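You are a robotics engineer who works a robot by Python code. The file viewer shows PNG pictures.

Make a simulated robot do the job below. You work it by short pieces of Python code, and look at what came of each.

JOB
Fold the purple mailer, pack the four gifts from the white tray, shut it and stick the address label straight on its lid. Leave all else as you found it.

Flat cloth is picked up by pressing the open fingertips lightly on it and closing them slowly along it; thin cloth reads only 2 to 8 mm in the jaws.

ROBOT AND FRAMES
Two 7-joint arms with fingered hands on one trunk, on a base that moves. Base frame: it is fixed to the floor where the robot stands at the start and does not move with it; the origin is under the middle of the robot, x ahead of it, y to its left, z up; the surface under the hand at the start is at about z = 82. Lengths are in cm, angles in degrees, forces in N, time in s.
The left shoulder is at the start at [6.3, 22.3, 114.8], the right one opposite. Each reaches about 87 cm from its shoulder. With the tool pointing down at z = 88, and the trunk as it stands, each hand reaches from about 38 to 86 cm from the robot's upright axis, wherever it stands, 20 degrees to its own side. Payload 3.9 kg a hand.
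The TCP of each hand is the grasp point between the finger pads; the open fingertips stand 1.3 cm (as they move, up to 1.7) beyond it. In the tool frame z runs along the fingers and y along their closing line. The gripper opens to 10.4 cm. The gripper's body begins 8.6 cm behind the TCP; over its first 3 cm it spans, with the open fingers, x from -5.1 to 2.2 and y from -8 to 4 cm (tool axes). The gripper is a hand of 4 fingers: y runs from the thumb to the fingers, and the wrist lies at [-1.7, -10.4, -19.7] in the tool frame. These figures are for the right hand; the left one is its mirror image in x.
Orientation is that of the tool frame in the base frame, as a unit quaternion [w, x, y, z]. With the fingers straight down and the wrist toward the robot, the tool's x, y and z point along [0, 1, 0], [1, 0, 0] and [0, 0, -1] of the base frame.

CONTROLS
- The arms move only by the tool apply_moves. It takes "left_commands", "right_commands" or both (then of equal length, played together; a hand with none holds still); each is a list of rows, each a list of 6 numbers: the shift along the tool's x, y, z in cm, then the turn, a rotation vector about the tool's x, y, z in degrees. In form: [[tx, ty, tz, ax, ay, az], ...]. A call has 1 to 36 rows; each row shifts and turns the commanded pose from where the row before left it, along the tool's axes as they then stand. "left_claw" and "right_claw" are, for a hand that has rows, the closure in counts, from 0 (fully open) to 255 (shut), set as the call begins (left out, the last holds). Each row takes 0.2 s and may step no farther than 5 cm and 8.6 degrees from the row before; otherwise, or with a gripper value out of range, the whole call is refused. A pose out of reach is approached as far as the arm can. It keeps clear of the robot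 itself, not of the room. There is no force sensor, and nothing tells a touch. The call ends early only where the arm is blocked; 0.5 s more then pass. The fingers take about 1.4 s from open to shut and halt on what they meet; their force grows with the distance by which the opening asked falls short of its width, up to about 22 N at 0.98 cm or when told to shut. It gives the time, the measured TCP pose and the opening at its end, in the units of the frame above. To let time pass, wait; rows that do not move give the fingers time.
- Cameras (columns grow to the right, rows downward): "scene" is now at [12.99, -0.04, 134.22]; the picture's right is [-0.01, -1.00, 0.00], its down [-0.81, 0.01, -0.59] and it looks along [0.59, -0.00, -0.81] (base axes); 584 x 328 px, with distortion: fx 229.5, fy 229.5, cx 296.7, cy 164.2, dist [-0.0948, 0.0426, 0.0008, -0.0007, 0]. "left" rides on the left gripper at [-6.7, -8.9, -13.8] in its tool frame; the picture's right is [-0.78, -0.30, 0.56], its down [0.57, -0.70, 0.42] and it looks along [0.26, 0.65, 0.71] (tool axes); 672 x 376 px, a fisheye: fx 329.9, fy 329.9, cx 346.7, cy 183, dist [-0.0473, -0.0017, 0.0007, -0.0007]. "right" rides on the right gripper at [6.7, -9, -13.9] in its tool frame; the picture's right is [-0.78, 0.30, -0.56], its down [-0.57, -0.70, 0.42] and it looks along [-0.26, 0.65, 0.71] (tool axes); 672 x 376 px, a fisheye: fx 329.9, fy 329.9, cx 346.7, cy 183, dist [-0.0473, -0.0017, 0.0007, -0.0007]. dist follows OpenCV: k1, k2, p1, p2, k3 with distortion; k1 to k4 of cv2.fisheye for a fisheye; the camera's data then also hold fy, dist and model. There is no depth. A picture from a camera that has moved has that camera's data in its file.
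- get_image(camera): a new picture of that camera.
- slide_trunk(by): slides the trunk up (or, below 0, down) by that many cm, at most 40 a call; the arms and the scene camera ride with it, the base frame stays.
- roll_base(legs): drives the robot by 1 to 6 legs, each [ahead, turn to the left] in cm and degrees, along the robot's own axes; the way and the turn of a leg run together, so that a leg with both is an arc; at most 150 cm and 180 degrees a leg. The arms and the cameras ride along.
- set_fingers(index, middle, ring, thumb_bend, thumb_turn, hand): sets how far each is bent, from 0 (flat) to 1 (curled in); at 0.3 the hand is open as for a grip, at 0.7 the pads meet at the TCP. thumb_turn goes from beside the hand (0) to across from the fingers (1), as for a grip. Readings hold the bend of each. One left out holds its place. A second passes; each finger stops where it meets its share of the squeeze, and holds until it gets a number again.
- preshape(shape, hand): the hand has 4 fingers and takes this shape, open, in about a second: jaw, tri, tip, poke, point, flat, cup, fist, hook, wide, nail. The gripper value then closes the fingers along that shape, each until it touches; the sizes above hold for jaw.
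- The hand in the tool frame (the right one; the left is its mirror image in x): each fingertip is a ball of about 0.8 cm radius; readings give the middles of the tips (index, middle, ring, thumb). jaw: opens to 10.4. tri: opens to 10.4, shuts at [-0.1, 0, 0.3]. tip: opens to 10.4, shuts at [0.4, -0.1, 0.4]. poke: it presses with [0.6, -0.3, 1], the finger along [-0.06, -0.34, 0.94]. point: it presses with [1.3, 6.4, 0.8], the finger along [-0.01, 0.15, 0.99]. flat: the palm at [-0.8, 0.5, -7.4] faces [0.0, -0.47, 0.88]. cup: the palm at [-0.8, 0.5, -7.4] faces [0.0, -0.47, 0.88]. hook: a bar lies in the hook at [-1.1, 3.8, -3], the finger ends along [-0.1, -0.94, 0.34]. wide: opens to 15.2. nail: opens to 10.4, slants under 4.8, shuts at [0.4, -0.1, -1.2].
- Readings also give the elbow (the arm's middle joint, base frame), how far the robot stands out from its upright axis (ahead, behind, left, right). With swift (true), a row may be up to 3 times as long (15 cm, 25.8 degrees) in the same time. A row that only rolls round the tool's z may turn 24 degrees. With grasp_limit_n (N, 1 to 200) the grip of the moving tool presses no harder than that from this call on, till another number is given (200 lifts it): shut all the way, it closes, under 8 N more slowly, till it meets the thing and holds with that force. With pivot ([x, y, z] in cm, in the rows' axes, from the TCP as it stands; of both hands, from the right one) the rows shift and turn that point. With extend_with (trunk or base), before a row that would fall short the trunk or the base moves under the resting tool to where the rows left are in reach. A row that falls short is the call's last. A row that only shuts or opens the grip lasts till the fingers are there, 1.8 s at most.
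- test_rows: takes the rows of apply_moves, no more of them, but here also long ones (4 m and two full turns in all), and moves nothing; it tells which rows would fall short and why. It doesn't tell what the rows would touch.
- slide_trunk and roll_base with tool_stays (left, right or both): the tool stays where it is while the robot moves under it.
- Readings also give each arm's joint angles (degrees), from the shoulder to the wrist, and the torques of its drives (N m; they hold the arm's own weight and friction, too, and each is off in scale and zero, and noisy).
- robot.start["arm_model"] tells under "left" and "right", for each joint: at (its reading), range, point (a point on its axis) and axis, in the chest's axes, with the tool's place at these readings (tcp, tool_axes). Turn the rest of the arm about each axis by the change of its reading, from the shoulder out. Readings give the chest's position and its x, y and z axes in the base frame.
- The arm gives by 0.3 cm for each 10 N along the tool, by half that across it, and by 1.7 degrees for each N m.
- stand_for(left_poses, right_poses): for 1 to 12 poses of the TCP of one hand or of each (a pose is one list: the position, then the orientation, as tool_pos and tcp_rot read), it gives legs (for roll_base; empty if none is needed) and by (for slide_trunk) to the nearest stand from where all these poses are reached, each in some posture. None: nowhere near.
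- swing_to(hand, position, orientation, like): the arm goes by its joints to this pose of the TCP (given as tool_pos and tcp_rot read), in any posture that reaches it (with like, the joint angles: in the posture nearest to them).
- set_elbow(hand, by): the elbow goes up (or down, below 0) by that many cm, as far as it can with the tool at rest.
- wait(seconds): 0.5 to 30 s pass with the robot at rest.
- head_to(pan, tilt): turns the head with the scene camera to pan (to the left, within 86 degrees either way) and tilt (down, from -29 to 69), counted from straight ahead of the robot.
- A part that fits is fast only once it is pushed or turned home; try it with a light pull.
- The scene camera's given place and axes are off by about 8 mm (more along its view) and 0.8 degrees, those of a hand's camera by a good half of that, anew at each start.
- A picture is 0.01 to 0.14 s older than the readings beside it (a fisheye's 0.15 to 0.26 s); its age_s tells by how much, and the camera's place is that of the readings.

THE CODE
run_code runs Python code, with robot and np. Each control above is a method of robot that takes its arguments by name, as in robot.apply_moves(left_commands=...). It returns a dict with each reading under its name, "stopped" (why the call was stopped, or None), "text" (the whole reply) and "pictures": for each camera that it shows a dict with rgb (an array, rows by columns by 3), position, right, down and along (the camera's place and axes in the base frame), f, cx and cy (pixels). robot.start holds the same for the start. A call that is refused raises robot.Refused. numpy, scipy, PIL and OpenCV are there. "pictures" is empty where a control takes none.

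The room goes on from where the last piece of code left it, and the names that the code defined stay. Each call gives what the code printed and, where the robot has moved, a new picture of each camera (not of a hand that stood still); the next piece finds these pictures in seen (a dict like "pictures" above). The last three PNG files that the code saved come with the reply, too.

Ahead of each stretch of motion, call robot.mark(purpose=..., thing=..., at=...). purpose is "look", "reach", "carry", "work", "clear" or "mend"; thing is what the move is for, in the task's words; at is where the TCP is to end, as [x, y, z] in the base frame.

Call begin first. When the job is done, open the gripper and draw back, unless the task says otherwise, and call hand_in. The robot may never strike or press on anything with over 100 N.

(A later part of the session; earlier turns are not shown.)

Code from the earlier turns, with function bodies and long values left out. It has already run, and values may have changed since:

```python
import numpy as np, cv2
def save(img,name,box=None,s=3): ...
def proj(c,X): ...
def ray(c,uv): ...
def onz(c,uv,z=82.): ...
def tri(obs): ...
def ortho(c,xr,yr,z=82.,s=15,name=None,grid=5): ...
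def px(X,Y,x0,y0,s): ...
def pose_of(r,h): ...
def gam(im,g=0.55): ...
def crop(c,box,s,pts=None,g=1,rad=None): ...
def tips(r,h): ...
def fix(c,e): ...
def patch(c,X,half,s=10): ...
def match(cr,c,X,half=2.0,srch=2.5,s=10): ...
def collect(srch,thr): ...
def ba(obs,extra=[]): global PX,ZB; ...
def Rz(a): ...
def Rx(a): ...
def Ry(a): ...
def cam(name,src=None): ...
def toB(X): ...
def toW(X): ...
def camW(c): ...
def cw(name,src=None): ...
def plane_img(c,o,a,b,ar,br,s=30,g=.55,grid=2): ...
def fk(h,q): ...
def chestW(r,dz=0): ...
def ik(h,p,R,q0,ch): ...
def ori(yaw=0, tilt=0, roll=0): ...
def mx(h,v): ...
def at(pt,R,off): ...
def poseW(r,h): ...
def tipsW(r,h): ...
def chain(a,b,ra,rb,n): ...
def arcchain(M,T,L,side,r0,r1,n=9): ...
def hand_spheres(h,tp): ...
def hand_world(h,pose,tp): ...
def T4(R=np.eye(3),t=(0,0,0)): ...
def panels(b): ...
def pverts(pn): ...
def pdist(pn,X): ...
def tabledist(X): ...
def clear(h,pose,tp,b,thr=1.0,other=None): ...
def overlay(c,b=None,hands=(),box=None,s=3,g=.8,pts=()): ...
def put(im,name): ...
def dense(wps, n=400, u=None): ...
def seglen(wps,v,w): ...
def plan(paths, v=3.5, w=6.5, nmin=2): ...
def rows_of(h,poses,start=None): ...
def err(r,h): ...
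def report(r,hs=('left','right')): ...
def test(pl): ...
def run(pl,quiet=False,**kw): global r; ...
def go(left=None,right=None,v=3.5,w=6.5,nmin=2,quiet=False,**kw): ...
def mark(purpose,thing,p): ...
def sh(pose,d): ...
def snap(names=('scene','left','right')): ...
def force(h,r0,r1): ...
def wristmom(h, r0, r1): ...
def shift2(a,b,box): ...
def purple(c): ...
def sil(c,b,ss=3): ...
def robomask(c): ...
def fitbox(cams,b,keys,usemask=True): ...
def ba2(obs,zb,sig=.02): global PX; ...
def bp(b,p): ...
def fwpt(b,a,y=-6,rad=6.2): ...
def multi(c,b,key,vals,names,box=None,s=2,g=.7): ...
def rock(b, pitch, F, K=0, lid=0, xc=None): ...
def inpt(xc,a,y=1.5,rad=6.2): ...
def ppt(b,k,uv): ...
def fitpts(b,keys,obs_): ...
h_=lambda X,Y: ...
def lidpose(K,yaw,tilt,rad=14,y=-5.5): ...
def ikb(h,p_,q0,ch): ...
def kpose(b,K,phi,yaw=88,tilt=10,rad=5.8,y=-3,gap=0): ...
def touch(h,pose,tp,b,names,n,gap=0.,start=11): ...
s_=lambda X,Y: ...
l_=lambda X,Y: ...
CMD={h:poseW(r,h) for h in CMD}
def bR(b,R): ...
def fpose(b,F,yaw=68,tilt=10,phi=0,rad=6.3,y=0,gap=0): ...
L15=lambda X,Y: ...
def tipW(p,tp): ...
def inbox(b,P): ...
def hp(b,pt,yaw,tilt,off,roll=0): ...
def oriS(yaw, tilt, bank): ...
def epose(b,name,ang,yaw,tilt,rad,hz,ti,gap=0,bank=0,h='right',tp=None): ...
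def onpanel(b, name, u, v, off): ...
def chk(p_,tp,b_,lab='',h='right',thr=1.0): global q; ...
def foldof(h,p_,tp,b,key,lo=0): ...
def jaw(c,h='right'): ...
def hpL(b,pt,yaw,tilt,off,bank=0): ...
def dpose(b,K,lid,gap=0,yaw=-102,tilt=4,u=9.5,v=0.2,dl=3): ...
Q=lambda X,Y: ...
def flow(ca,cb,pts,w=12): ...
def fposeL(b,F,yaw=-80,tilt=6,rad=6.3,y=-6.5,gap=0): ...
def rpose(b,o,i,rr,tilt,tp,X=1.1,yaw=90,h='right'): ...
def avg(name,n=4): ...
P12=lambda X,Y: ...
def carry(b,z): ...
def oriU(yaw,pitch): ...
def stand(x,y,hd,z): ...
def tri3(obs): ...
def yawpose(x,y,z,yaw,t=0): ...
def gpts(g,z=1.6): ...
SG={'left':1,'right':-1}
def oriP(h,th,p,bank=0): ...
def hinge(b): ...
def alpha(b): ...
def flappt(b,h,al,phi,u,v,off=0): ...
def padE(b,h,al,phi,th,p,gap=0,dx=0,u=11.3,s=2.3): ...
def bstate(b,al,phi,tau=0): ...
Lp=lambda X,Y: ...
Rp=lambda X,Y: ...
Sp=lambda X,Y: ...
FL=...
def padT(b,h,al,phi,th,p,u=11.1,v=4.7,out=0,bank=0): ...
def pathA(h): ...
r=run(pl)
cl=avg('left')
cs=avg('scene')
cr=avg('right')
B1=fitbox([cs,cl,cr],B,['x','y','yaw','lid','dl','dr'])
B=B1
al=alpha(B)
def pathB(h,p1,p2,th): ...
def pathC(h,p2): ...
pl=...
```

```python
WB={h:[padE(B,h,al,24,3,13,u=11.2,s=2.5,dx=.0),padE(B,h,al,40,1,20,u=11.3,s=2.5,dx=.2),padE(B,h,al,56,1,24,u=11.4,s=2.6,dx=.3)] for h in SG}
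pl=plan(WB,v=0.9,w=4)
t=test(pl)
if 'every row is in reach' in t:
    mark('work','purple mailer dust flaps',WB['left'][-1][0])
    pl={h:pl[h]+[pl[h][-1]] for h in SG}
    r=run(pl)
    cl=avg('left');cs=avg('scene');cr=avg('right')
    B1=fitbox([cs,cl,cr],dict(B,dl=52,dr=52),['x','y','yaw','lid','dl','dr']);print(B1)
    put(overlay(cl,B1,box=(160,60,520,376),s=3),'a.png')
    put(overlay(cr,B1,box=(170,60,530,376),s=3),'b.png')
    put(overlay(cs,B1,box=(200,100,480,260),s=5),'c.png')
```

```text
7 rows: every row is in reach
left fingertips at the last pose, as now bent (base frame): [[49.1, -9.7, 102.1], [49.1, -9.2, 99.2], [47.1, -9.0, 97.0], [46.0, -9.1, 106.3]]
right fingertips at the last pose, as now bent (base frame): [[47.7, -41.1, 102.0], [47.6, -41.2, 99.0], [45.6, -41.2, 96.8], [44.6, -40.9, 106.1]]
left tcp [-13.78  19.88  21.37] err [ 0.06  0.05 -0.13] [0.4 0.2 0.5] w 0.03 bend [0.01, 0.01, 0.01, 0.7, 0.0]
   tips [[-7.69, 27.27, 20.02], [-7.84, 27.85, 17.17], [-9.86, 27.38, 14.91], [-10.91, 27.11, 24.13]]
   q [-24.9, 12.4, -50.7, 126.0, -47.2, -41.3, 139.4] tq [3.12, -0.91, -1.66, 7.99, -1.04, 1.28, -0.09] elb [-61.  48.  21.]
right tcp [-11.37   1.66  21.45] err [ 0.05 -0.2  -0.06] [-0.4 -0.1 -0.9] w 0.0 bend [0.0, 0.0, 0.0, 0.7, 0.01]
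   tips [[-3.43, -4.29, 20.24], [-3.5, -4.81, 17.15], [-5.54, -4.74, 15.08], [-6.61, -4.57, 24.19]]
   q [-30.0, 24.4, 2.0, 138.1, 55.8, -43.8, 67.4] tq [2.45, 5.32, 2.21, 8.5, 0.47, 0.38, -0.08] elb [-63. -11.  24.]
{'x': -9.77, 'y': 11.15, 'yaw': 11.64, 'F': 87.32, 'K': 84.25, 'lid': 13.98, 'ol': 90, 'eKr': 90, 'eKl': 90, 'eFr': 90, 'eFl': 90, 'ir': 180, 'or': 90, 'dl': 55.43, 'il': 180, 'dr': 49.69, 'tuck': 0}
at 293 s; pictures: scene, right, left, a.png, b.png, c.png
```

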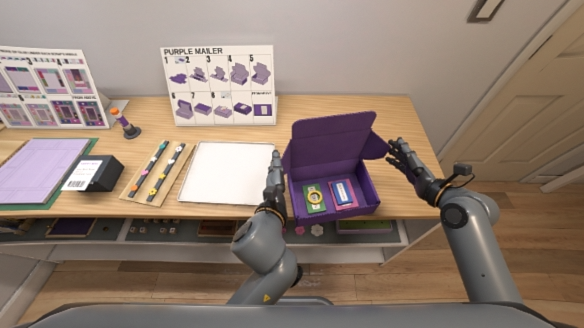

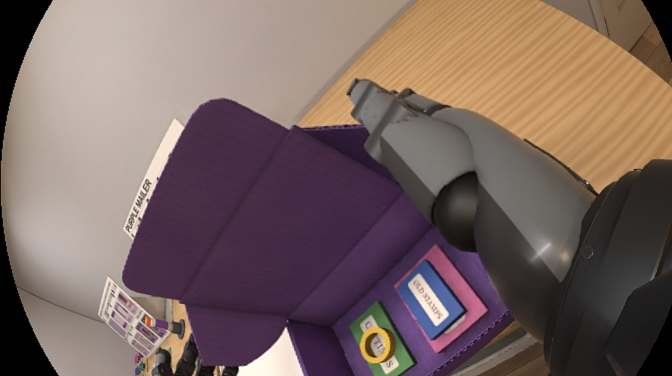

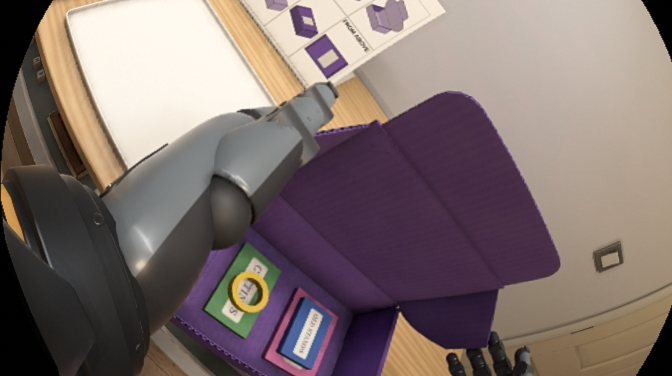

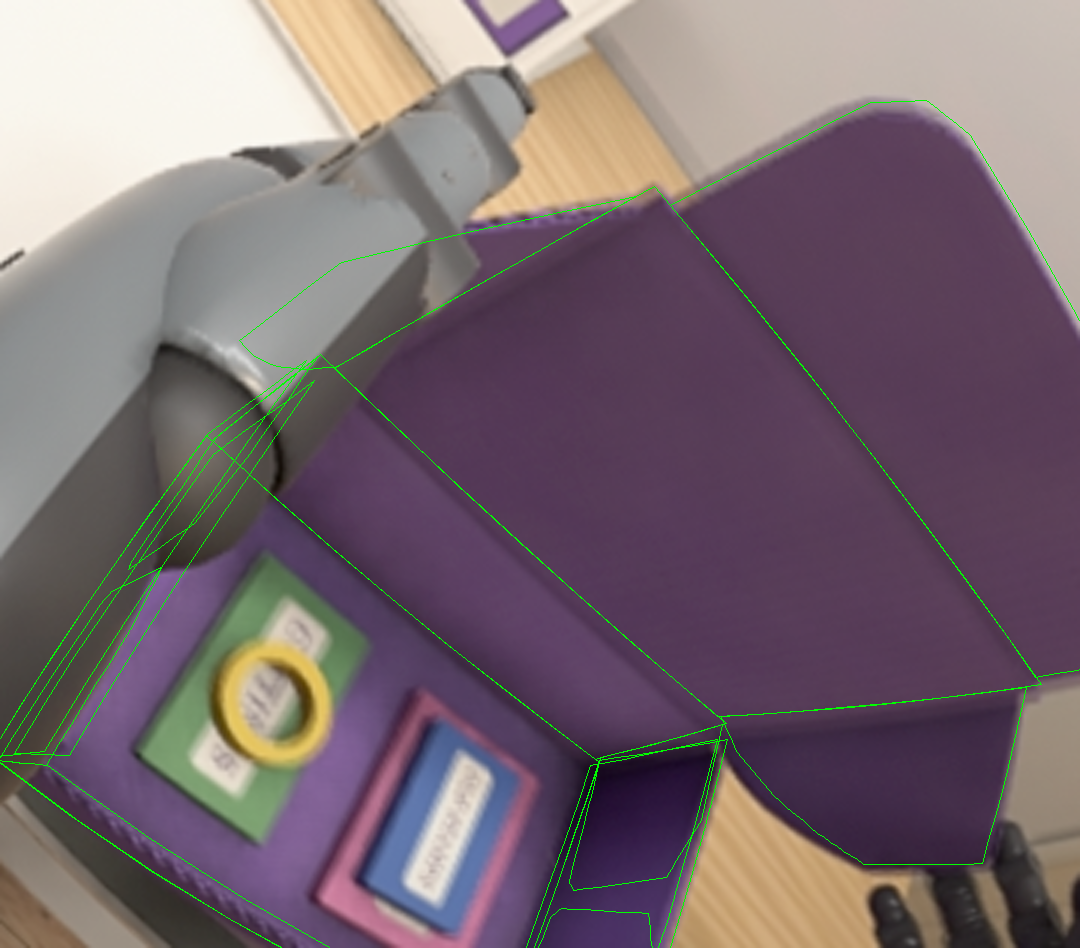

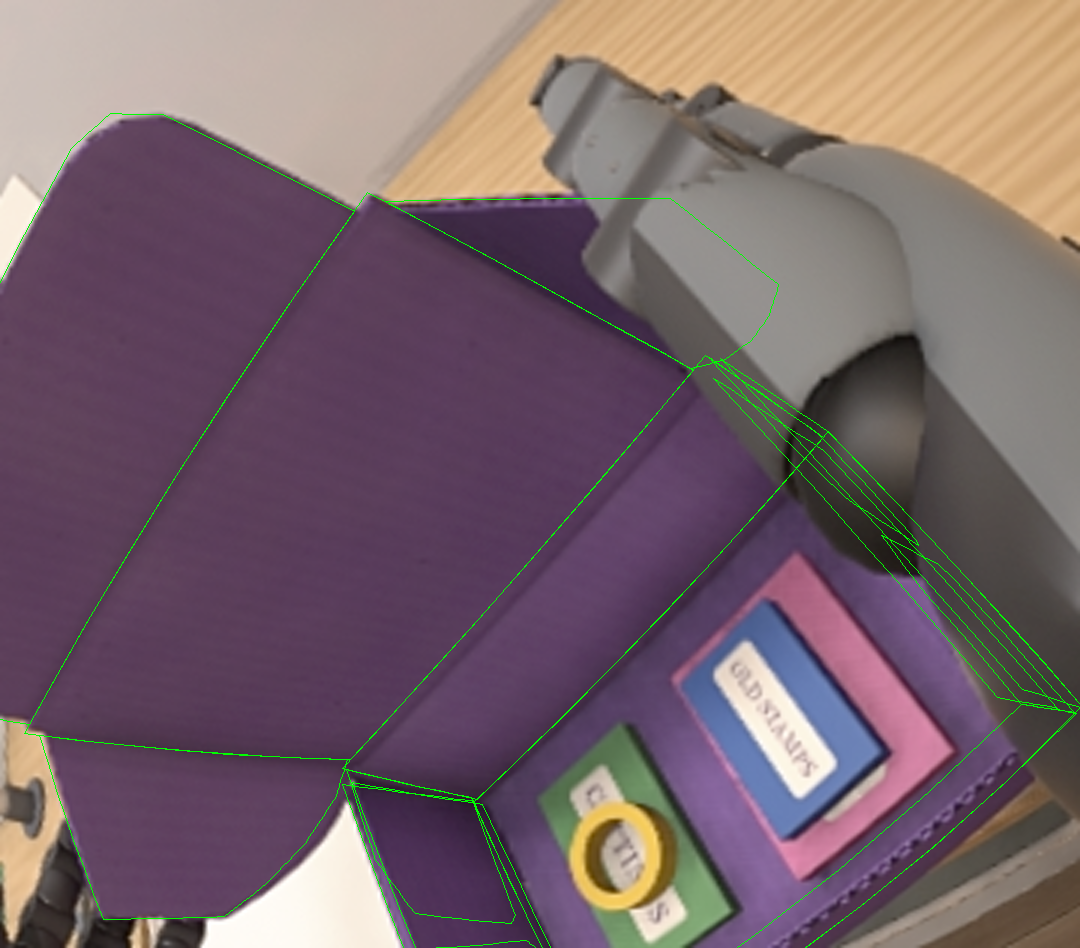

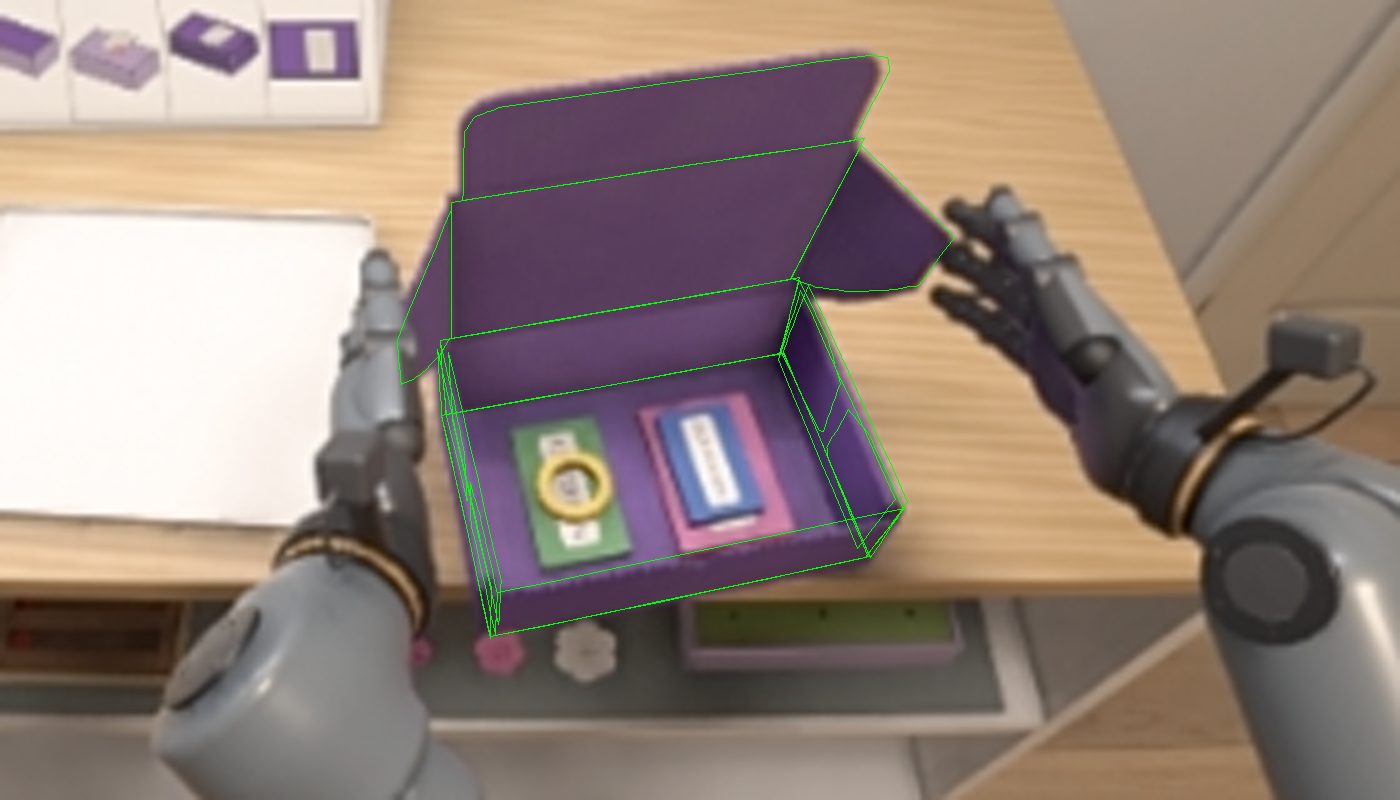

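```python
C=snap(['scene','left','right'])
B1=fitbox([C['scene'],C['left'],C['right']],B1,['x','y','yaw','lid','dl','dr']);print(B1)
print(fitbox([C['scene']],B1,['x','y','yaw','lid','dl','dr']))
def contact(b):
    for h in SG:
        P_,R_=poseW(r,h);tp=np.array(r[h+'_fingertips'])
        for i,n in enumerate(['index','middle','ring']):
            best=None
            for u in np.arange(7,12.6,.1):
                d=R_.T@(bp(b,flappt(b,h,alpha(b),b['dl' if h=='left' else 'dr'],u,6.9))-P_)-tp[i]
                if best is None or abs(d[0])<abs(best[1][0]):best=(u,d)
            u,d=best;print(h,n,'u',round(u,1),'s',round(-d@[0,.857,.516],2),'normal',round(d@[0,-.516,.857],2),'x',round(d[0],2))
contact(B1)
B=B1;al=alpha(B)
WB={'left':[padE(B,'left',al,68,2,25,u=11.4,s=3.0),padE(B,'left',al,82,2,26,u=11.5,s=2.9),padT(B,'left',al,99,5,26,u=10.2,v=4.4)],
    'right':[padE(B,'right',al,63,7,24,u=11.4,s=1.9),padE(B,'right',al,78,10,24,u=11.5,s=2.5),padT(B,'right',al,99,10,24,u=10.3,v=4.6)]}
pl=plan(WB,v=0.9,w=4)
for h in SG:print(h,np.round(inbox(B,tipsW(r,h)[1])[0],1),[np.round(inbox(B,tipW(p_,FL[h])[1])[0],1).tolist() for p_ in pl[h]])
t=test(pl)
```

```text
{'x': -9.57, 'y': 11.35, 'yaw': 11.33, 'F': 87.32, 'K': 84.25, 'lid': 14.08, 'ol': 90, 'eKr': 90, 'eKl': 90, 'eFr': 90, 'eFl': 90, 'ir': 180, 'or': 90, 'dl': 57.45, 'il': 180, 'dr': 48.75, 'tuck': 0}
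{'x': -9.84, 'y': 11.54, 'yaw': 11.14, 'F': 87.32, 'K': 84.25, 'lid': 13.91, 'ol': 90, 'eKr': 90, 'eKl': 90, 'eFr': 90, 'eFl': 90, 'ir': 180, 'or': 90, 'dl': 57.84, 'il': 180, 'dr': 49.2, 'tuck': 0}
left index u 12.5 s 3.19 normal 0.41 x 2.0
left middle u 11.7 s 3.87 normal 0.97 x 0.03
left ring u 8.3 s 1.08 normal 0.73 x -0.01
right index u 12.5 s 0.78 normal 0.52 x -1.04
right middle u 10.3 s 0.73 normal 1.05 x -0.02
right ring u 7.1 s -1.98 normal 0.73 x -0.02
left [ 4.9 15.8 17.2] [[4.6, 15.6, 17.2], [4.0, 15.3, 17.1], [3.6, 14.8, 17.1], [3.3, 14.1, 17.1], [3.1, 13.3, 17.1], [2.9, 12.6, 17.2], [2.9, 11.9, 17.3], [2.9, 11.6, 17.4]]
right [  2.8 -17.   17.2] [[2.9, -16.1, 17.4], [3.0, -15.7, 17.5], [2.9, -15.2, 17.6], [2.9, -14.6, 17.5], [2.9, -13.5, 17.4], [2.8, -12.8, 17.4], [2.7, -12.0, 17.4], [2.7, -11.5, 17.5]]
8 rows: every row is in reach
left fingertips at the last pose, as now bent (base frame): [[47.2, -13.8, 102.3], [47.1, -13.2, 99.4], [45.0, -13.2, 97.3], [44.3, -13.2, 106.6]]
right fingertips at the last pose, as now bent (base frame): [[47.4, -36.3, 102.3], [47.4, -36.5, 99.2], [45.3, -36.8, 97.1], [44.4, -36.8, 106.3]]
at 293 s; pictures: scene
```

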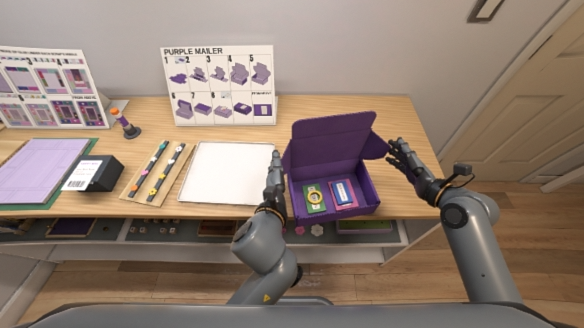

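```python
def rotb(b,dyaw,piv): # turn the box about a point given in box axes
    P=bp(b,piv);c=P+Rz(dyaw)@(np.array([b['x'],b['y'],piv[2]])-P)
    return dict(b,x=c[0],y=c[1],yaw=b['yaw']+dyaw)
Ba,Bb,Bc=[rotb(B,d,(2,-12,0)) for d in(-.5,-1.5,-3)]
for thL in(-2,-4):
  for pL in(28,34):
    WB={'left':[padE(Ba,'left',al,67,thL+3,26,u=11.5,s=3.7),padE(Bb,'left',al,80,thL,pL,u=11.5,s=3.4),padE(Bc,'left',al,94,thL,pL,u=11.5,s=3.2)],
    'right':[padE(Ba,'right',al,63,5,25,u=10.4,s=0.9),padE(Bb,'right',al,80,9,27,u=10.5,s=1.1),padT(Bc,'right',al,98,10,28,u=10.0,v=5.8)]}
    pl=plan(WB,v=0.9,w=4)
    print(thL,pL);t=test(pl)
for h in SG:print(h,np.round(tipsW(r,h)[1],1),[np.round(tipW(p_,FL[h])[1],1).tolist() for p_ in pl[h]])
```

```text
-2 28
7 rows: every row is in reach
left fingertips at the last pose, as now bent (base frame): [[48.8, -13.6, 101.8], [48.5, -13.0, 98.9], [46.4, -13.1, 96.8], [46.0, -13.3, 106.1]]
right fingertips at the last pose, as now bent (base frame): [[46.5, -36.2, 101.8], [46.3, -36.4, 98.8], [44.1, -36.6, 96.8], [43.7, -36.4, 106.0]]
-2 34
8 rows: every row is in reach
left fingertips at the last pose, as now bent (base frame): [[49.0, -13.6, 101.4], [48.3, -13.0, 98.6], [46.0, -13.1, 96.8], [46.6, -13.3, 106.0]]
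right fingertips at the last pose, as now bent (base frame): [[46.5, -36.2, 101.8], [46.3, -36.4, 98.8], [44.1, -36.6, 96.8], [43.7, -36.4, 106.0]]
-4 28
7 rows: every row is in reach
left fingertips at the last pose, as now bent (base frame): [[48.8, -13.5, 101.8], [48.5, -12.9, 98.9], [46.4, -13.1, 96.8], [46.0, -13.2, 106.1]]
right fingertips at the last pose, as now bent (base frame): [[46.5, -36.2, 101.8], [46.3, -36.4, 98.8], [44.1, -36.6, 96.8], [43.7, -36.4, 106.0]]
-4 34
8 rows: every row is in reach
left fingertips at the last pose, as now bent (base frame): [[48.9, -13.5, 101.4], [48.3, -13.0, 98.6], [46.0, -13.1, 96.8], [46.6, -13.2, 106.0]]
right fingertips at the last pose, as now bent (base frame): [[46.5, -36.2, 101.8], [46.3, -36.4, 98.8], [44.1, -36.6, 96.8], [43.7, -36.4, 106.0]]
left [-7.8 27.9 17.2] [[-7.9, 27.5, 17.1], [-8.1, 27.1, 16.9], [-8.3, 26.6, 16.7], [-8.5, 26.0, 16.5], [-8.5, 25.4, 16.5], [-8.2, 24.7, 16.5], [-8.0, 24.1, 16.5], [-7.8, 23.8, 16.6]]
right [-3.5 -4.8 17.2] [[-3.8, -3.9, 17.2], [-4.3, -3.5, 17.1], [-4.7, -3.1, 17.0], [-5.1, -2.3, 16.9], [-5.4, -1.4, 16.9], [-5.6, -0.6, 16.9], [-5.7, 0.1, 17.0], [-5.8, 0.5, 17.0]]
at 293 s; pictures: scene
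```

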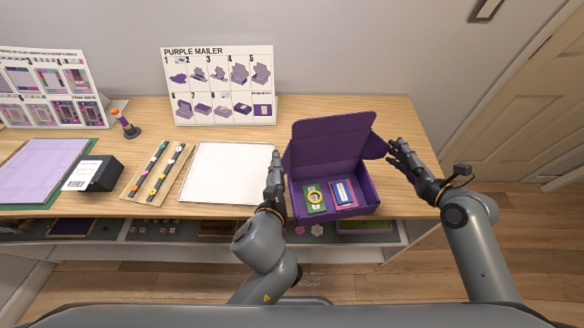

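```python
thL,pL=-4,30
WB={'left':[padE(Ba,'left',al,67,thL+3,26,u=11.6,s=3.6),padE(Bb,'left',al,80,thL,pL,u=11.7,s=3.2),padE(Bc,'left',al,95,thL,pL,u=11.7,s=3.0)],
    'right':[padE(Ba,'right',al,63,6,25,u=10.4,s=1.1),padE(Bb,'right',al,80,10,27,u=10.6,s=1.3),padT(Bc,'right',al,98,11,28,u=10.1,v=5.6)]}
pl=plan(WB,v=0.9,w=4);pl={h:pl[h]+[pl[h][-1]] for h in SG}
mark('work','purple mailer dust flaps',WB['left'][-1][0])
r=run(pl)
cl=avg('left');cs=avg('scene');cr=avg('right')
B1=fitbox([cs,cl,cr],dict(Bc,dl=92,dr=95),['x','y','yaw','lid','dl','dr']);print(B1)
put(overlay(cl,B1,box=(160,40,600,376),s=3),'a.png')
put(overlay(cr,B1,box=(100,40,540,376),s=3),'b.png')
put(overlay(cs,B1,box=(230,100,450,260),s=6),'c.png')
```

```text
left tcp [-12.55  15.51  22.01] err [ 0.07  0.18 -0.01] [0.1 0.1 0.1] w 0.03 bend [0.0, 0.0, 0.0, 0.7, 0.0]
   tips [[-7.42, 23.86, 19.97], [-7.82, 23.87, 17.09], [-9.96, 23.25, 15.07], [-10.11, 23.04, 24.33]]
   q [-19.5, 2.0, -56.1, 119.9, -50.3, -54.3, 141.8] tq [2.84, -3.06, -2.63, 7.26, -0.96, 0.94, -0.14] elb [-58.  43.  20.]
right tcp [-14.03   4.82  21.7 ] err [ 0.12 -0.16 -0.19] [-0.2  0.5 -0.5] w 0.0 bend [0.0, 0.0, 0.0, 0.7, 0.01]
   tips [[-5.2, 0.31, 19.9], [-5.58, 0.36, 16.89], [-7.59, -0.47, 14.91], [-7.97, -0.34, 24.09]]
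   q [-29.1, 31.8, 2.0, 140.2, 65.0, -50.2, 65.9] tq [3.01, 4.66, 4.14, 8.7, 0.04, 1.32, -0.17] elb [-62. -14.  25.]
{'x': -9.87, 'y': 11.17, 'yaw': 11.11, 'F': 87.32, 'K': 84.25, 'lid': 10.89, 'ol': 90, 'eKr': 90, 'eKl': 90, 'eFr': 90, 'eFl': 90, 'ir': 180, 'or': 90, 'dl': 97.33, 'il': 180, 'dr': 96.64, 'tuck': 0}
at 295 s; pictures: scene, right, left, a.png, b.png, c.png
```

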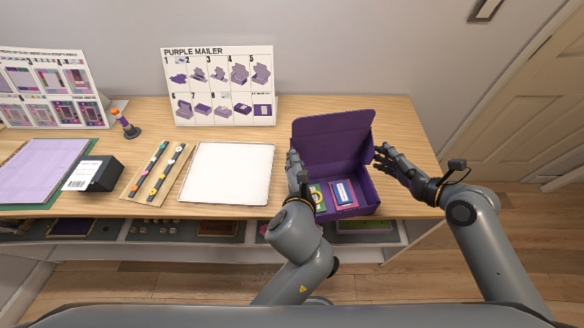

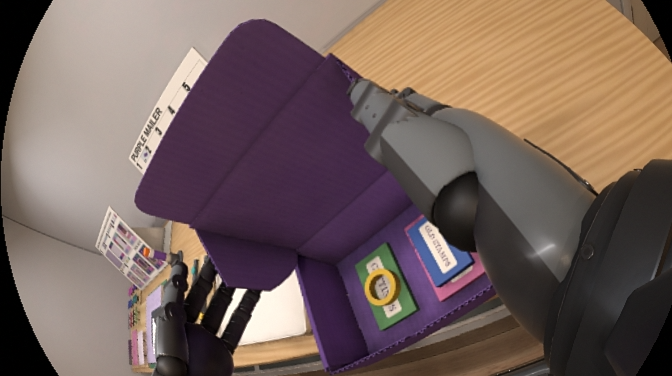

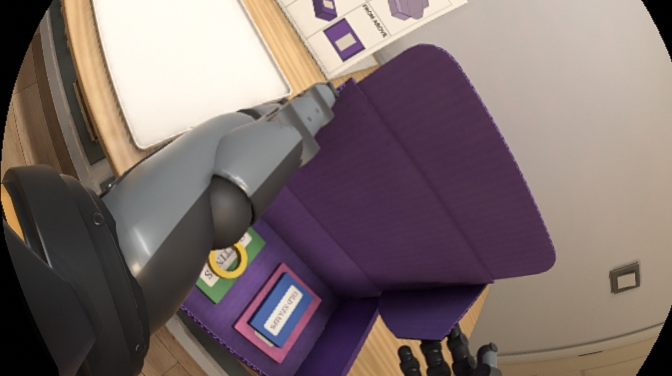

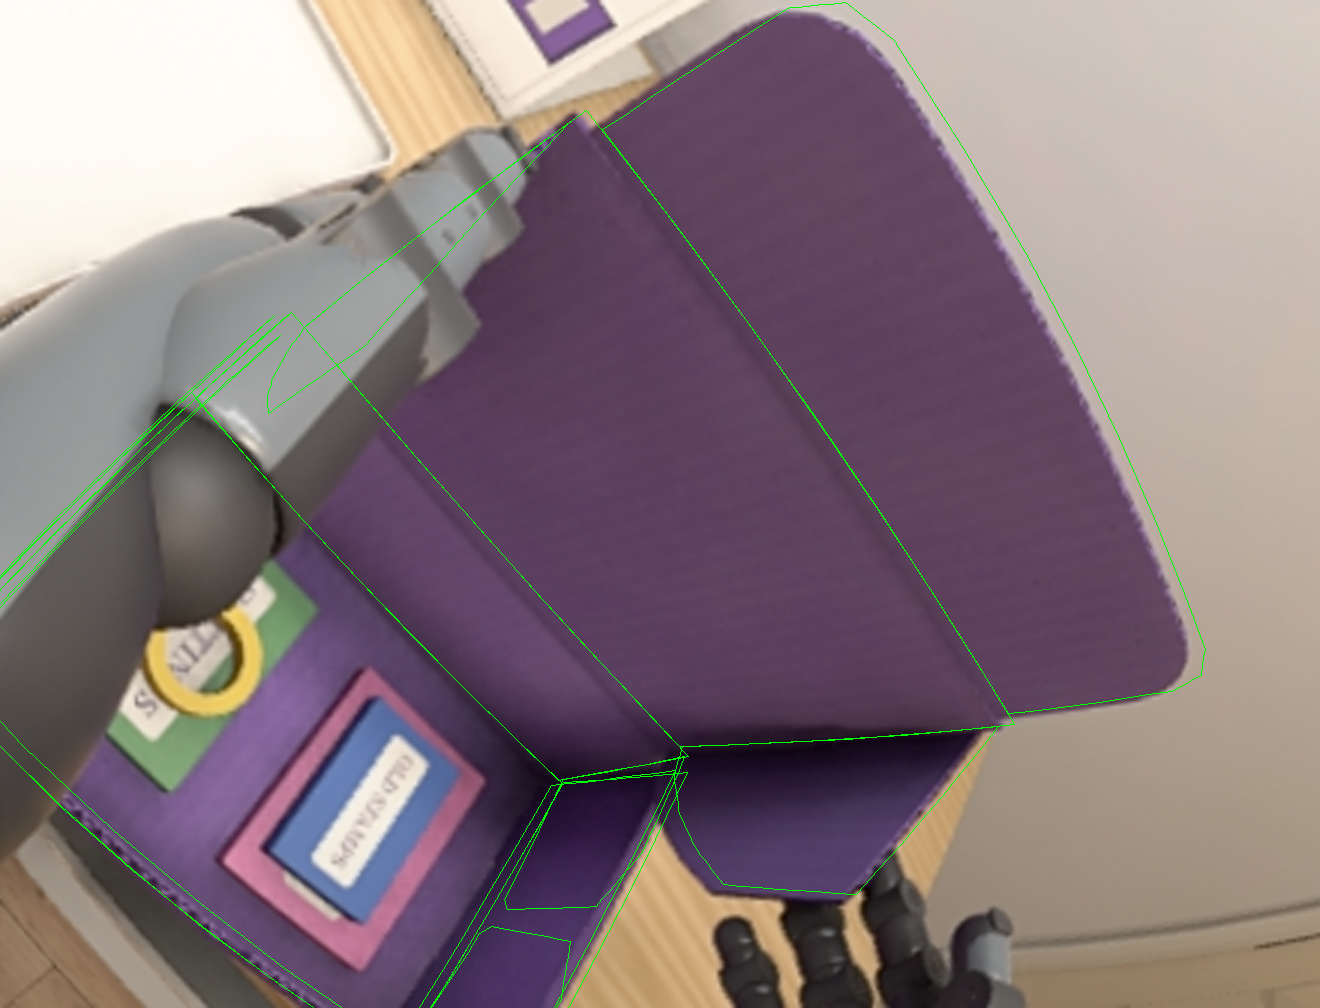

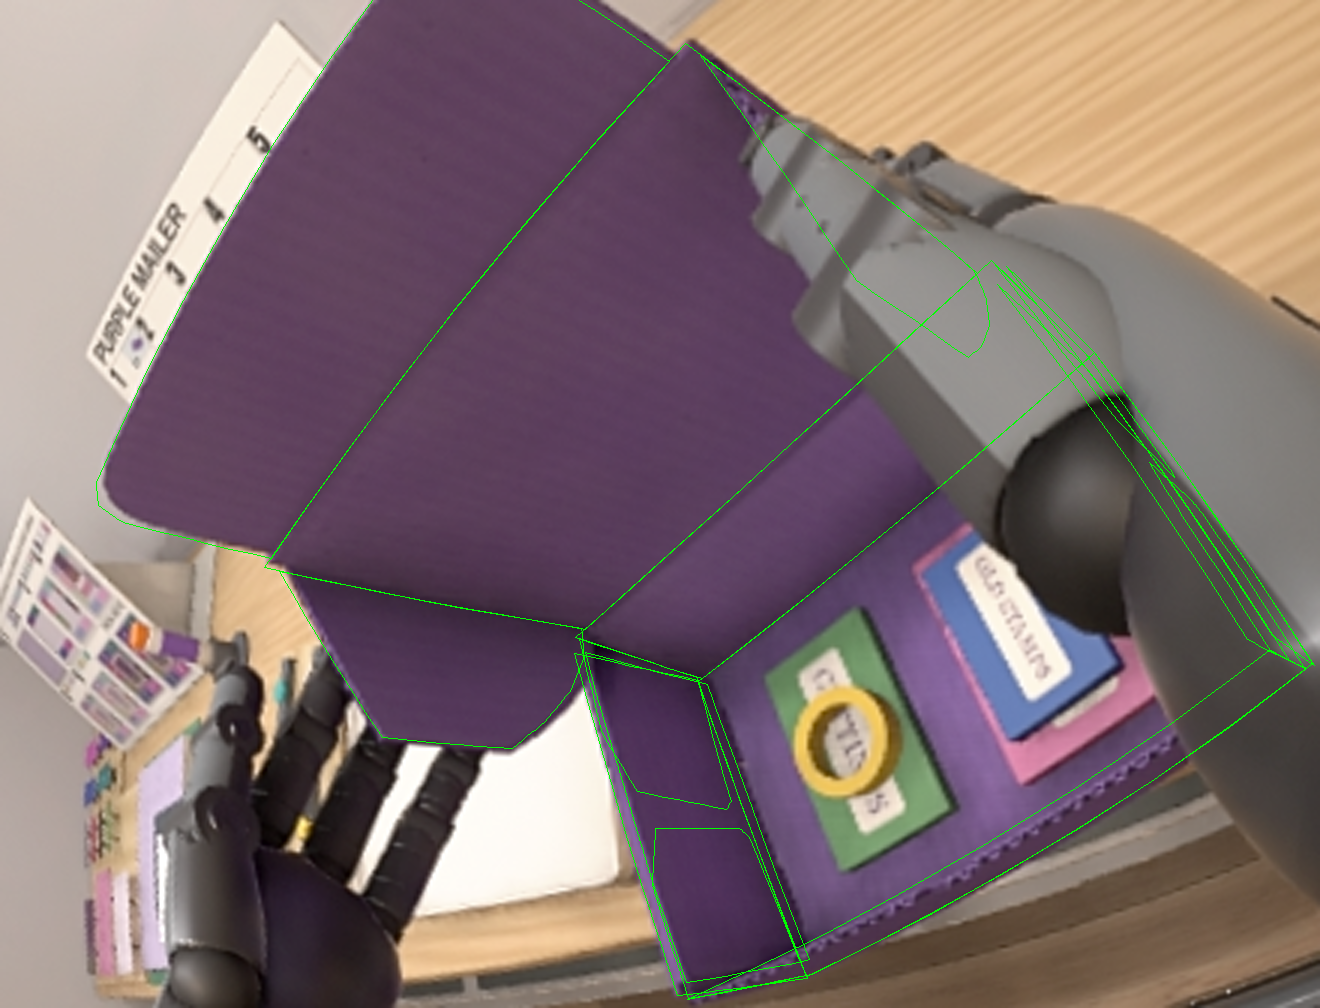

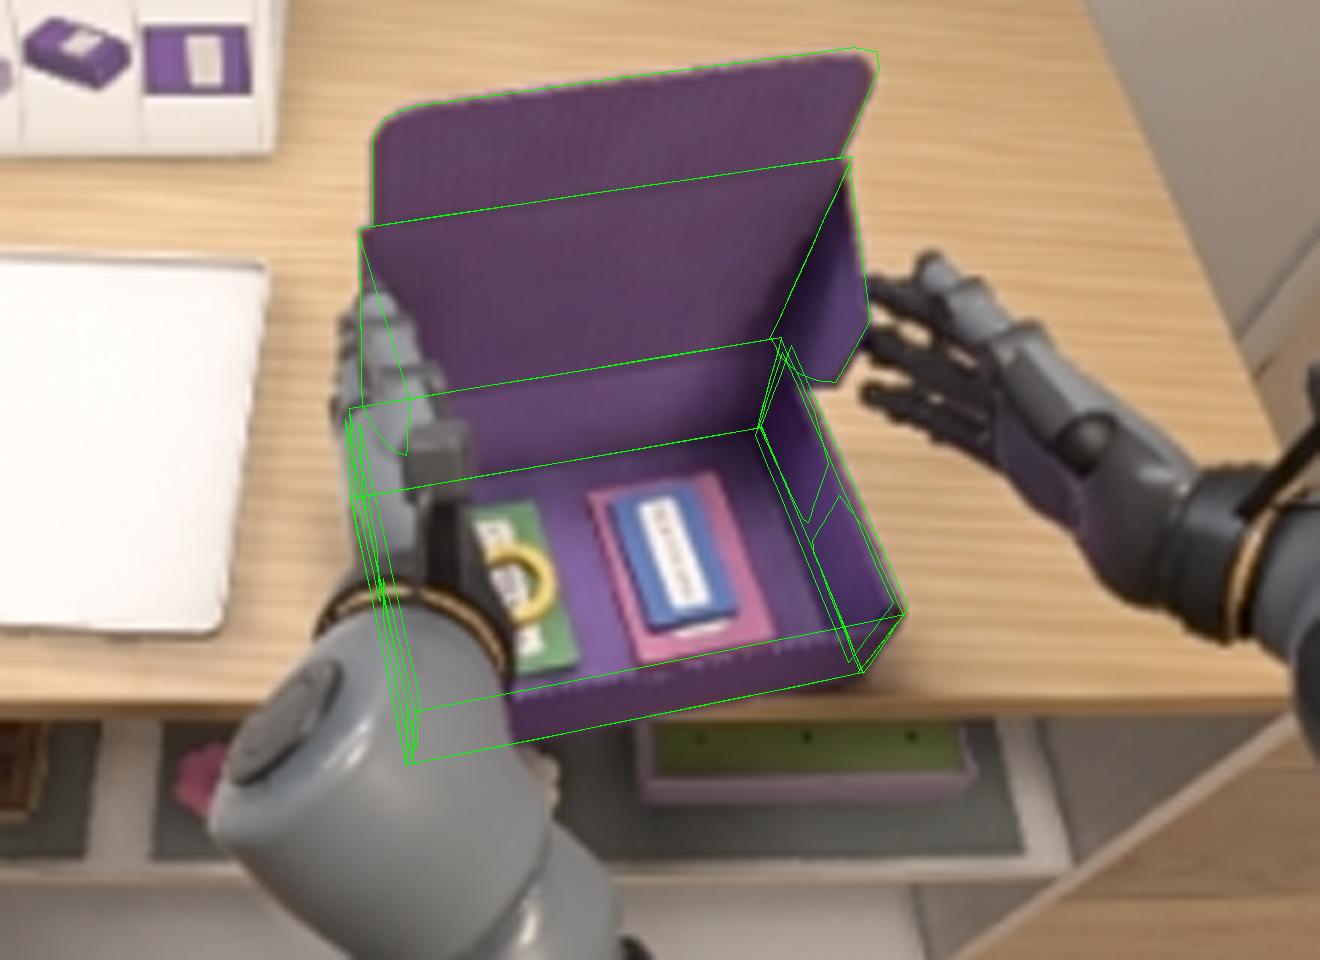

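```python
B=B1;al=alpha(B);print(al)
def tipbox(b,h): return inbox(b,tipW(CMD[h],FL[h])[1])[0]
def arc(b,h,t0,dal,th,p,bank=0,dr=0,dy=0,b2=None):
    H=hinge(b);d=t0-H;d[1]=0;rr=np.linalg.norm(d);d=Ry(-dal)@d*(rr+dr)/rr
    P=H+d;P[1]=t0[1]+SG[h]*dy;b2=b2 or b
    return at(bp(b2,P),bR(b2,oriP(h,th,p,bank)),FL[h][1])
T0={h:tipbox(B,h) for h in SG};print(T0)
def lowL(d): return arc(B,'left',T0['left'],d,-1.5,30+d*.12,0,-.3*min(1,d/20),-.1*min(1,d/10))
def lowR(d): return arc(B,'right',T0['right'],d,9+d*.05,28+d*.68,-d*.08,-.2*min(1,d/20),0)
ds=[6,12,18,24,30,36,42]
for d in[0]+ds:
    bb=dict(B,lid=B['lid']+d,dl=95,dr=97)
    print(round(al-d),'L',np.round(inbox(B,tipW(lowL(d),FL['left']))[:3],1).tolist(),clear('left',lowL(d),FL['left'],bb,.8))
    print('   R',np.round(inbox(B,tipW(lowR(d),FL['right']))[:3],1).tolist(),clear('right',lowR(d),FL['right'],bb,.8))
pl=plan({'left':[lowL(d) for d in ds],'right':[lowR(d) for d in ds]},v=1,w=4)
t=test(pl)
```

```text
84.86
{'left': array([ 4.35420164, 11.84948195, 17.06423629]), 'right': array([  2.11955723, -11.34050423,  17.15476586])}
85 L [[4.7, 11.6, 20.0], [4.4, 11.8, 17.1], [2.2, 11.7, 15.1]] ['dl-indextip -0.4']
   R [[2.4, -11.2, 20.1], [2.1, -11.3, 17.2], [0.0, -11.6, 15.1]] ['dr-indextip -0.4']
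79 L [[3.9, 11.5, 19.4], [3.5, 11.8, 16.5], [1.3, 11.7, 14.6]] ['dl-indextip -0.5']
   R [[1.7, -11.1, 19.3], [1.2, -11.3, 16.4], [-1.0, -11.6, 14.5]] ['dr-indextip -0.5']
73 L [[3.1, 11.5, 18.7], [2.7, 11.7, 15.8], [0.4, 11.6, 13.9]] ['dl-indextip -0.6']
   R [[1.1, -11.1, 18.3], [0.4, -11.3, 15.5], [-1.9, -11.7, 13.8]] ['dr-indextip -0.6']
67 L [[2.4, 11.5, 17.9], [2.0, 11.7, 15.1], [-0.3, 11.6, 13.2]] ['dl-indextip -0.6']
   R [[0.6, -11.1, 17.3], [-0.2, -11.3, 14.5], [-2.7, -11.7, 13.0]] ['dr-indextip -0.6']
61 L [[1.8, 11.5, 17.2], [1.3, 11.7, 14.3], [-1.0, 11.6, 12.5]] ['dl-indextip -0.6']
   R [[0.2, -11.1, 16.3], [-0.9, -11.3, 13.5], [-3.5, -11.7, 12.2]] ['dr-indextip -0.7']
55 L [[1.2, 11.5, 16.3], [0.7, 11.7, 13.5], [-1.7, 11.6, 11.7]] ['lid-thumbtip 0.3', 'tuck-thumbtip 0.2', 'dl-indextip -0.6']
   R [[-0.1, -11.1, 15.2], [-1.4, -11.3, 12.5], [-4.1, -11.7, 11.4]] ['lid-thumbtip 0.4', 'tuck-thumbtip 0.5', 'dr-indextip -0.8']
49 L [[0.7, 11.5, 15.5], [0.1, 11.7, 12.6], [-2.2, 11.6, 10.8]] ['lid-thumbtip -0.4', 'tuck-thumb -0.3', 'dl-indextip -0.6']
   R [[-0.4, -11.1, 14.0], [-1.8, -11.3, 11.4], [-4.6, -11.7, 10.5]] ['lid-thumbtip -0.6', 'tuck-thumb -0.3', 'dr-indextip -0.8']
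43 L [[0.3, 11.5, 14.5], [-0.3, 11.7, 11.6], [-2.7, 11.6, 9.9]] ['lid-thumb -0.1', 'tuck-thumb -0.8', 'dl-indextip -0.7']
   R [[-0.5, -11.0, 12.7], [-2.1, -11.3, 10.3], [-4.9, -11.7, 9.6]] ['lid-thumb -0.6', 'tuck-thumb -1.3', 'dr-indextip -0.8', 'ir-ringtip 0.7']
9 rows: every row is in reach
left fingertips at the last pose, as now bent (base frame): [[44.4, -13.2, 96.5], [43.7, -13.2, 93.6], [41.3, -13.4, 91.9], [42.0, -13.5, 101.1]]
right fingertips at the last pose, as now bent (base frame): [[43.9, -36.3, 94.5], [42.1, -36.3, 92.0], [39.3, -36.9, 91.3], [43.4, -36.2, 99.6]]
at 295 s; pictures: scene
```

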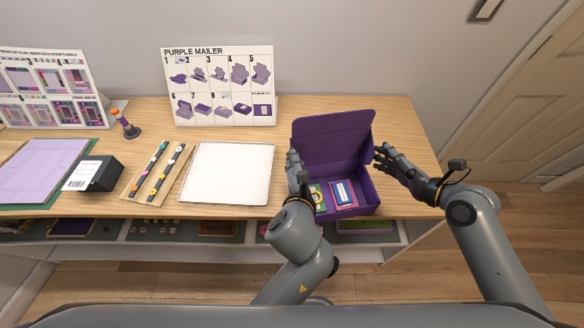

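```python
def oriQ(h,th,p,bank=0):
    s=SG[h];Rr=Ry(p)@Rz(-s*th)@Rx(-bank*s)
    f=Rr@[1,0,0];m=Rr@[0,-s,0];y=.857*f-.516*m;z=.516*f+.857*m
    return np.array([np.cross(y,z),y,z]).T
from scipy.optimize import least_squares
for h in SG:
    Rb=Rz(-B['yaw'])@CMD[h][1]
    print(h,np.round(least_squares(lambda x:(oriQ(h,*x)-Rb).ravel(),[0,30,0]).x,1),np.round(inbox(B,tipsW(r,h)),1).tolist(),r[h+'_fingertips'])
def arc(b,h,t0,dal,th,p,bank=0,dr=0,dy=0,b2=None):
    H=hinge(b);d=t0-H;d[1]=0;rr=np.linalg.norm(d);d=Ry(-dal)@d*(rr+dr)/rr
    P=H+d;P[1]=t0[1]+SG[h]*dy;b2=b2 or b
    return at(bp(b2,P),bR(b2,oriQ(h,th,p,bank)),FL[h][1])
def lowL(d): return arc(B,'left',T0['left'],d,np.interp(d,[0,24,42],[-1,-1,1]),np.interp(d,[0,42],[30,34]),np.interp(d,[0,30],[.6,5]),-.3*min(1,d/20),-.15*min(1,d/10))
def lowR(d): return arc(B,'right',T0['right'],d,np.interp(d,[0,42],[10,13]),np.interp(d,[0,42],[28,56]),np.interp(d,[0,30],[-5,2]),-.2*min(1,d/20),-.15*min(1,d/20))
for d in[0]+ds:
    bb=dict(B,lid=B['lid']+d,dl=95,dr=97)
    print(round(al-d),'L',np.round(inbox(B,tipW(lowL(d),FL['left'])),1).tolist(),clear('left',lowL(d),FL['left'],bb,.8))
    print('   R',np.round(inbox(B,tipW(lowR(d),FL['right'])),1).tolist(),clear('right',lowR(d),FL['right'],bb,.8))
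pl=plan({'left':[lowL(d) for d in ds],'right':[lowR(d) for d in ds]},v=1,w=4)
t=test(pl)
```

```text
left [-1.1 30.   0.6] [[4.8, 12.0, 20.0], [4.5, 12.1, 17.1], [2.2, 11.9, 15.1], [2.1, 11.7, 24.3]] [[-1.64, 9.56, -2.47], [1.05, 10.56, -1.97], [3.91, 9.7, -2.32], [-4.01, 5.5, -4.66]]
right [ 7.3 28.2 -3.9] [[2.5, -11.6, 19.9], [2.1, -11.4, 16.9], [-0.0, -11.9, 14.9], [-0.3, -11.7, 24.1]] [[1.71, 9.6, -2.53], [-1.1, 10.49, -1.79], [-3.87, 9.73, -2.41], [4.04, 5.62, -4.6]]
85 L [[4.7, 11.6, 20.0], [4.4, 11.8, 17.1], [2.2, 11.8, 15.1], [2.0, 11.5, 24.3]] ['dl-indextip -0.4']
   R [[2.3, -11.2, 20.1], [2.1, -11.3, 17.2], [0.0, -11.7, 15.1], [-0.4, -11.6, 24.3]] ['dr-indextip -0.4']
79 L [[3.9, 11.5, 19.4], [3.5, 11.8, 16.5], [1.3, 11.6, 14.6], [1.2, 11.5, 23.8]] ['dl-indextip -0.5']
   R [[1.7, -11.2, 19.3], [1.2, -11.3, 16.4], [-1.0, -11.6, 14.5], [-0.8, -11.7, 23.7]] ['dr-indextip -0.5']
73 L [[3.1, 11.5, 18.7], [2.7, 11.7, 15.8], [0.4, 11.5, 13.9], [0.4, 11.5, 23.1]] ['dl-indextip -0.5']
   R [[1.1, -11.2, 18.4], [0.4, -11.3, 15.5], [-1.9, -11.5, 13.8], [-1.0, -11.8, 22.9]] ['dr-indextip -0.5']
67 L [[2.4, 11.5, 18.0], [2.0, 11.7, 15.1], [-0.3, 11.5, 13.2], [-0.2, 11.6, 22.4]] ['dl-indextip -0.5']
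   R [[0.6, -11.2, 17.3], [-0.2, -11.2, 14.5], [-2.7, -11.4, 13.0], [-1.2, -12.0, 22.0]] ['dr-indextip -0.5']
61 L [[1.7, 11.6, 17.2], [1.3, 11.7, 14.3], [-1.0, 11.4, 12.5], [-0.8, 11.7, 21.7]] ['dl-indextip -0.5']
   R [[0.2, -11.3, 16.3], [-0.9, -11.2, 13.5], [-3.5, -11.3, 12.2], [-1.2, -12.1, 21.1]] ['dr-indextip -0.5']
55 L [[1.2, 11.6, 16.4], [0.7, 11.7, 13.5], [-1.6, 11.4, 11.7], [-1.4, 11.8, 20.8]] ['lid-thumbtip 0.4', 'tuck-thumbtip 0.5', 'dl-indextip -0.5']
   R [[-0.1, -11.4, 15.2], [-1.4, -11.2, 12.5], [-4.1, -11.3, 11.4], [-1.2, -12.3, 20.0]] ['lid-thumbtip 0.7', 'dr-indextip -0.5']
49 L [[0.7, 11.7, 15.5], [0.1, 11.7, 12.6], [-2.2, 11.4, 10.8], [-1.8, 11.9, 20.0]] ['lid-thumbtip -0.2', 'tuck-thumb -0.0', 'dl-indextip -0.5']
   R [[-0.4, -11.4, 14.0], [-1.8, -11.2, 11.4], [-4.6, -11.3, 10.5], [-1.1, -12.3, 18.9]] ['lid-thumb 0.1', 'tuck-thumb 0.5', 'dr-indextip -0.5']
43 L [[0.3, 11.7, 14.5], [-0.3, 11.7, 11.6], [-2.6, 11.4, 9.9], [-2.2, 12.0, 19.1]] ['lid-thumb 0.0', 'tuck-thumb -0.6', 'dl-indextip -0.5']
   R [[-0.5, -11.4, 12.7], [-2.1, -11.2, 10.3], [-4.9, -11.3, 9.5], [-0.9, -12.4, 17.7]] ['lid-thumb -0.2', 'tuck-thumb 0.2', 'dr-indextip -0.5', 'ir-ringtip 0.8']
9 rows: every row is in reach
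left fingertips at the last pose, as now bent (base frame): [[44.3, -13.1, 96.5], [43.7, -13.3, 93.6], [41.3, -13.6, 91.8], [41.9, -13.0, 101.1]]
right fingertips at the last pose, as now bent (base frame): [[43.9, -36.6, 94.5], [42.1, -36.2, 92.1], [39.3, -36.4, 91.3], [43.4, -37.5, 99.5]]
at 295 s; pictures: scene
```

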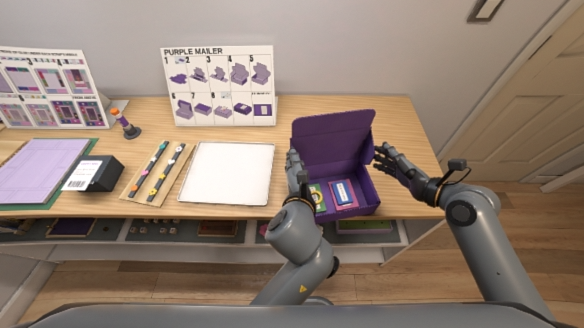

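```python
ds=[5,10,15,20,25]
pl=plan({'left':[lowL(d) for d in ds],'right':[lowR(d) for d in ds]},v=.8,w=3.5);pl={h:pl[h]+[pl[h][-1]] for h in SG}
mark('work','purple mailer lid',pl['left'][-1][0])
r=run(pl)
cl=avg('left');cs=avg('scene');cr=avg('right')
B2=fitbox([cs,cl,cr],dict(B,lid=B['lid']+22),['x','y','yaw','lid','dl','dr']);print(B2,alpha(B2))
put(overlay(cl,B2,box=(160,40,600,376),s=3),'a.png')
put(overlay(cr,B2,box=(100,40,540,376),s=3),'b.png')
put(overlay(cs,B2,box=(230,100,450,260),s=6),'c.png')
```

```text
left tcp [-15.37  14.69  19.81] err [-0.05 -0.07  0.06] [ 0.1 -0.2  0. ] w 9.61 bend [0.0, 0.0, 0.0, 0.7, 0.0]
   tips [[-10.51, 22.92, 17.14], [-10.89, 22.67, 14.21], [-13.18, 22.05, 12.34], [-13.1, 22.42, 21.6]]
   q [-25.2, 3.3, -58.2, 118.1, -56.4, -50.1, 150.4] tq [1.13, -3.65, -3.52, 7.1, -1.14, 0.86, -0.05] elb [-61.  43.  21.]
right tcp [-15.24   3.89  20.57] err [ 0.09 -0.2  -0.2 ] [-0.2  0.2 -0.5] w 0.0 bend [0.0, 0.0, 0.0, 0.7, 0.01]
   tips [[-7.5, -0.17, 15.83], [-8.55, -0.2, 13.13], [-11.16, -0.9, 11.86], [-8.71, -1.25, 20.7]]
   q [-25.7, 37.7, 4.9, 138.2, 71.8, -62.0, 80.4] tq [3.25, 5.76, 5.93, 7.0, 0.12, 0.93, -0.15] elb [-60. -17.  26.]
{'x': -9.87, 'y': 11.21, 'yaw': 11.01, 'F': 87.32, 'K': 84.25, 'lid': 23.84, 'ol': 90, 'eKr': 90, 'eKl': 90, 'eFr': 90, 'eFl': 90, 'ir': 180, 'or': 90, 'dl': 98.42, 'il': 180, 'dr': 94.51, 'tuck': 0} 71.91
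at 298 s; pictures: scene, right, left, a.png, b.png, c.png
```

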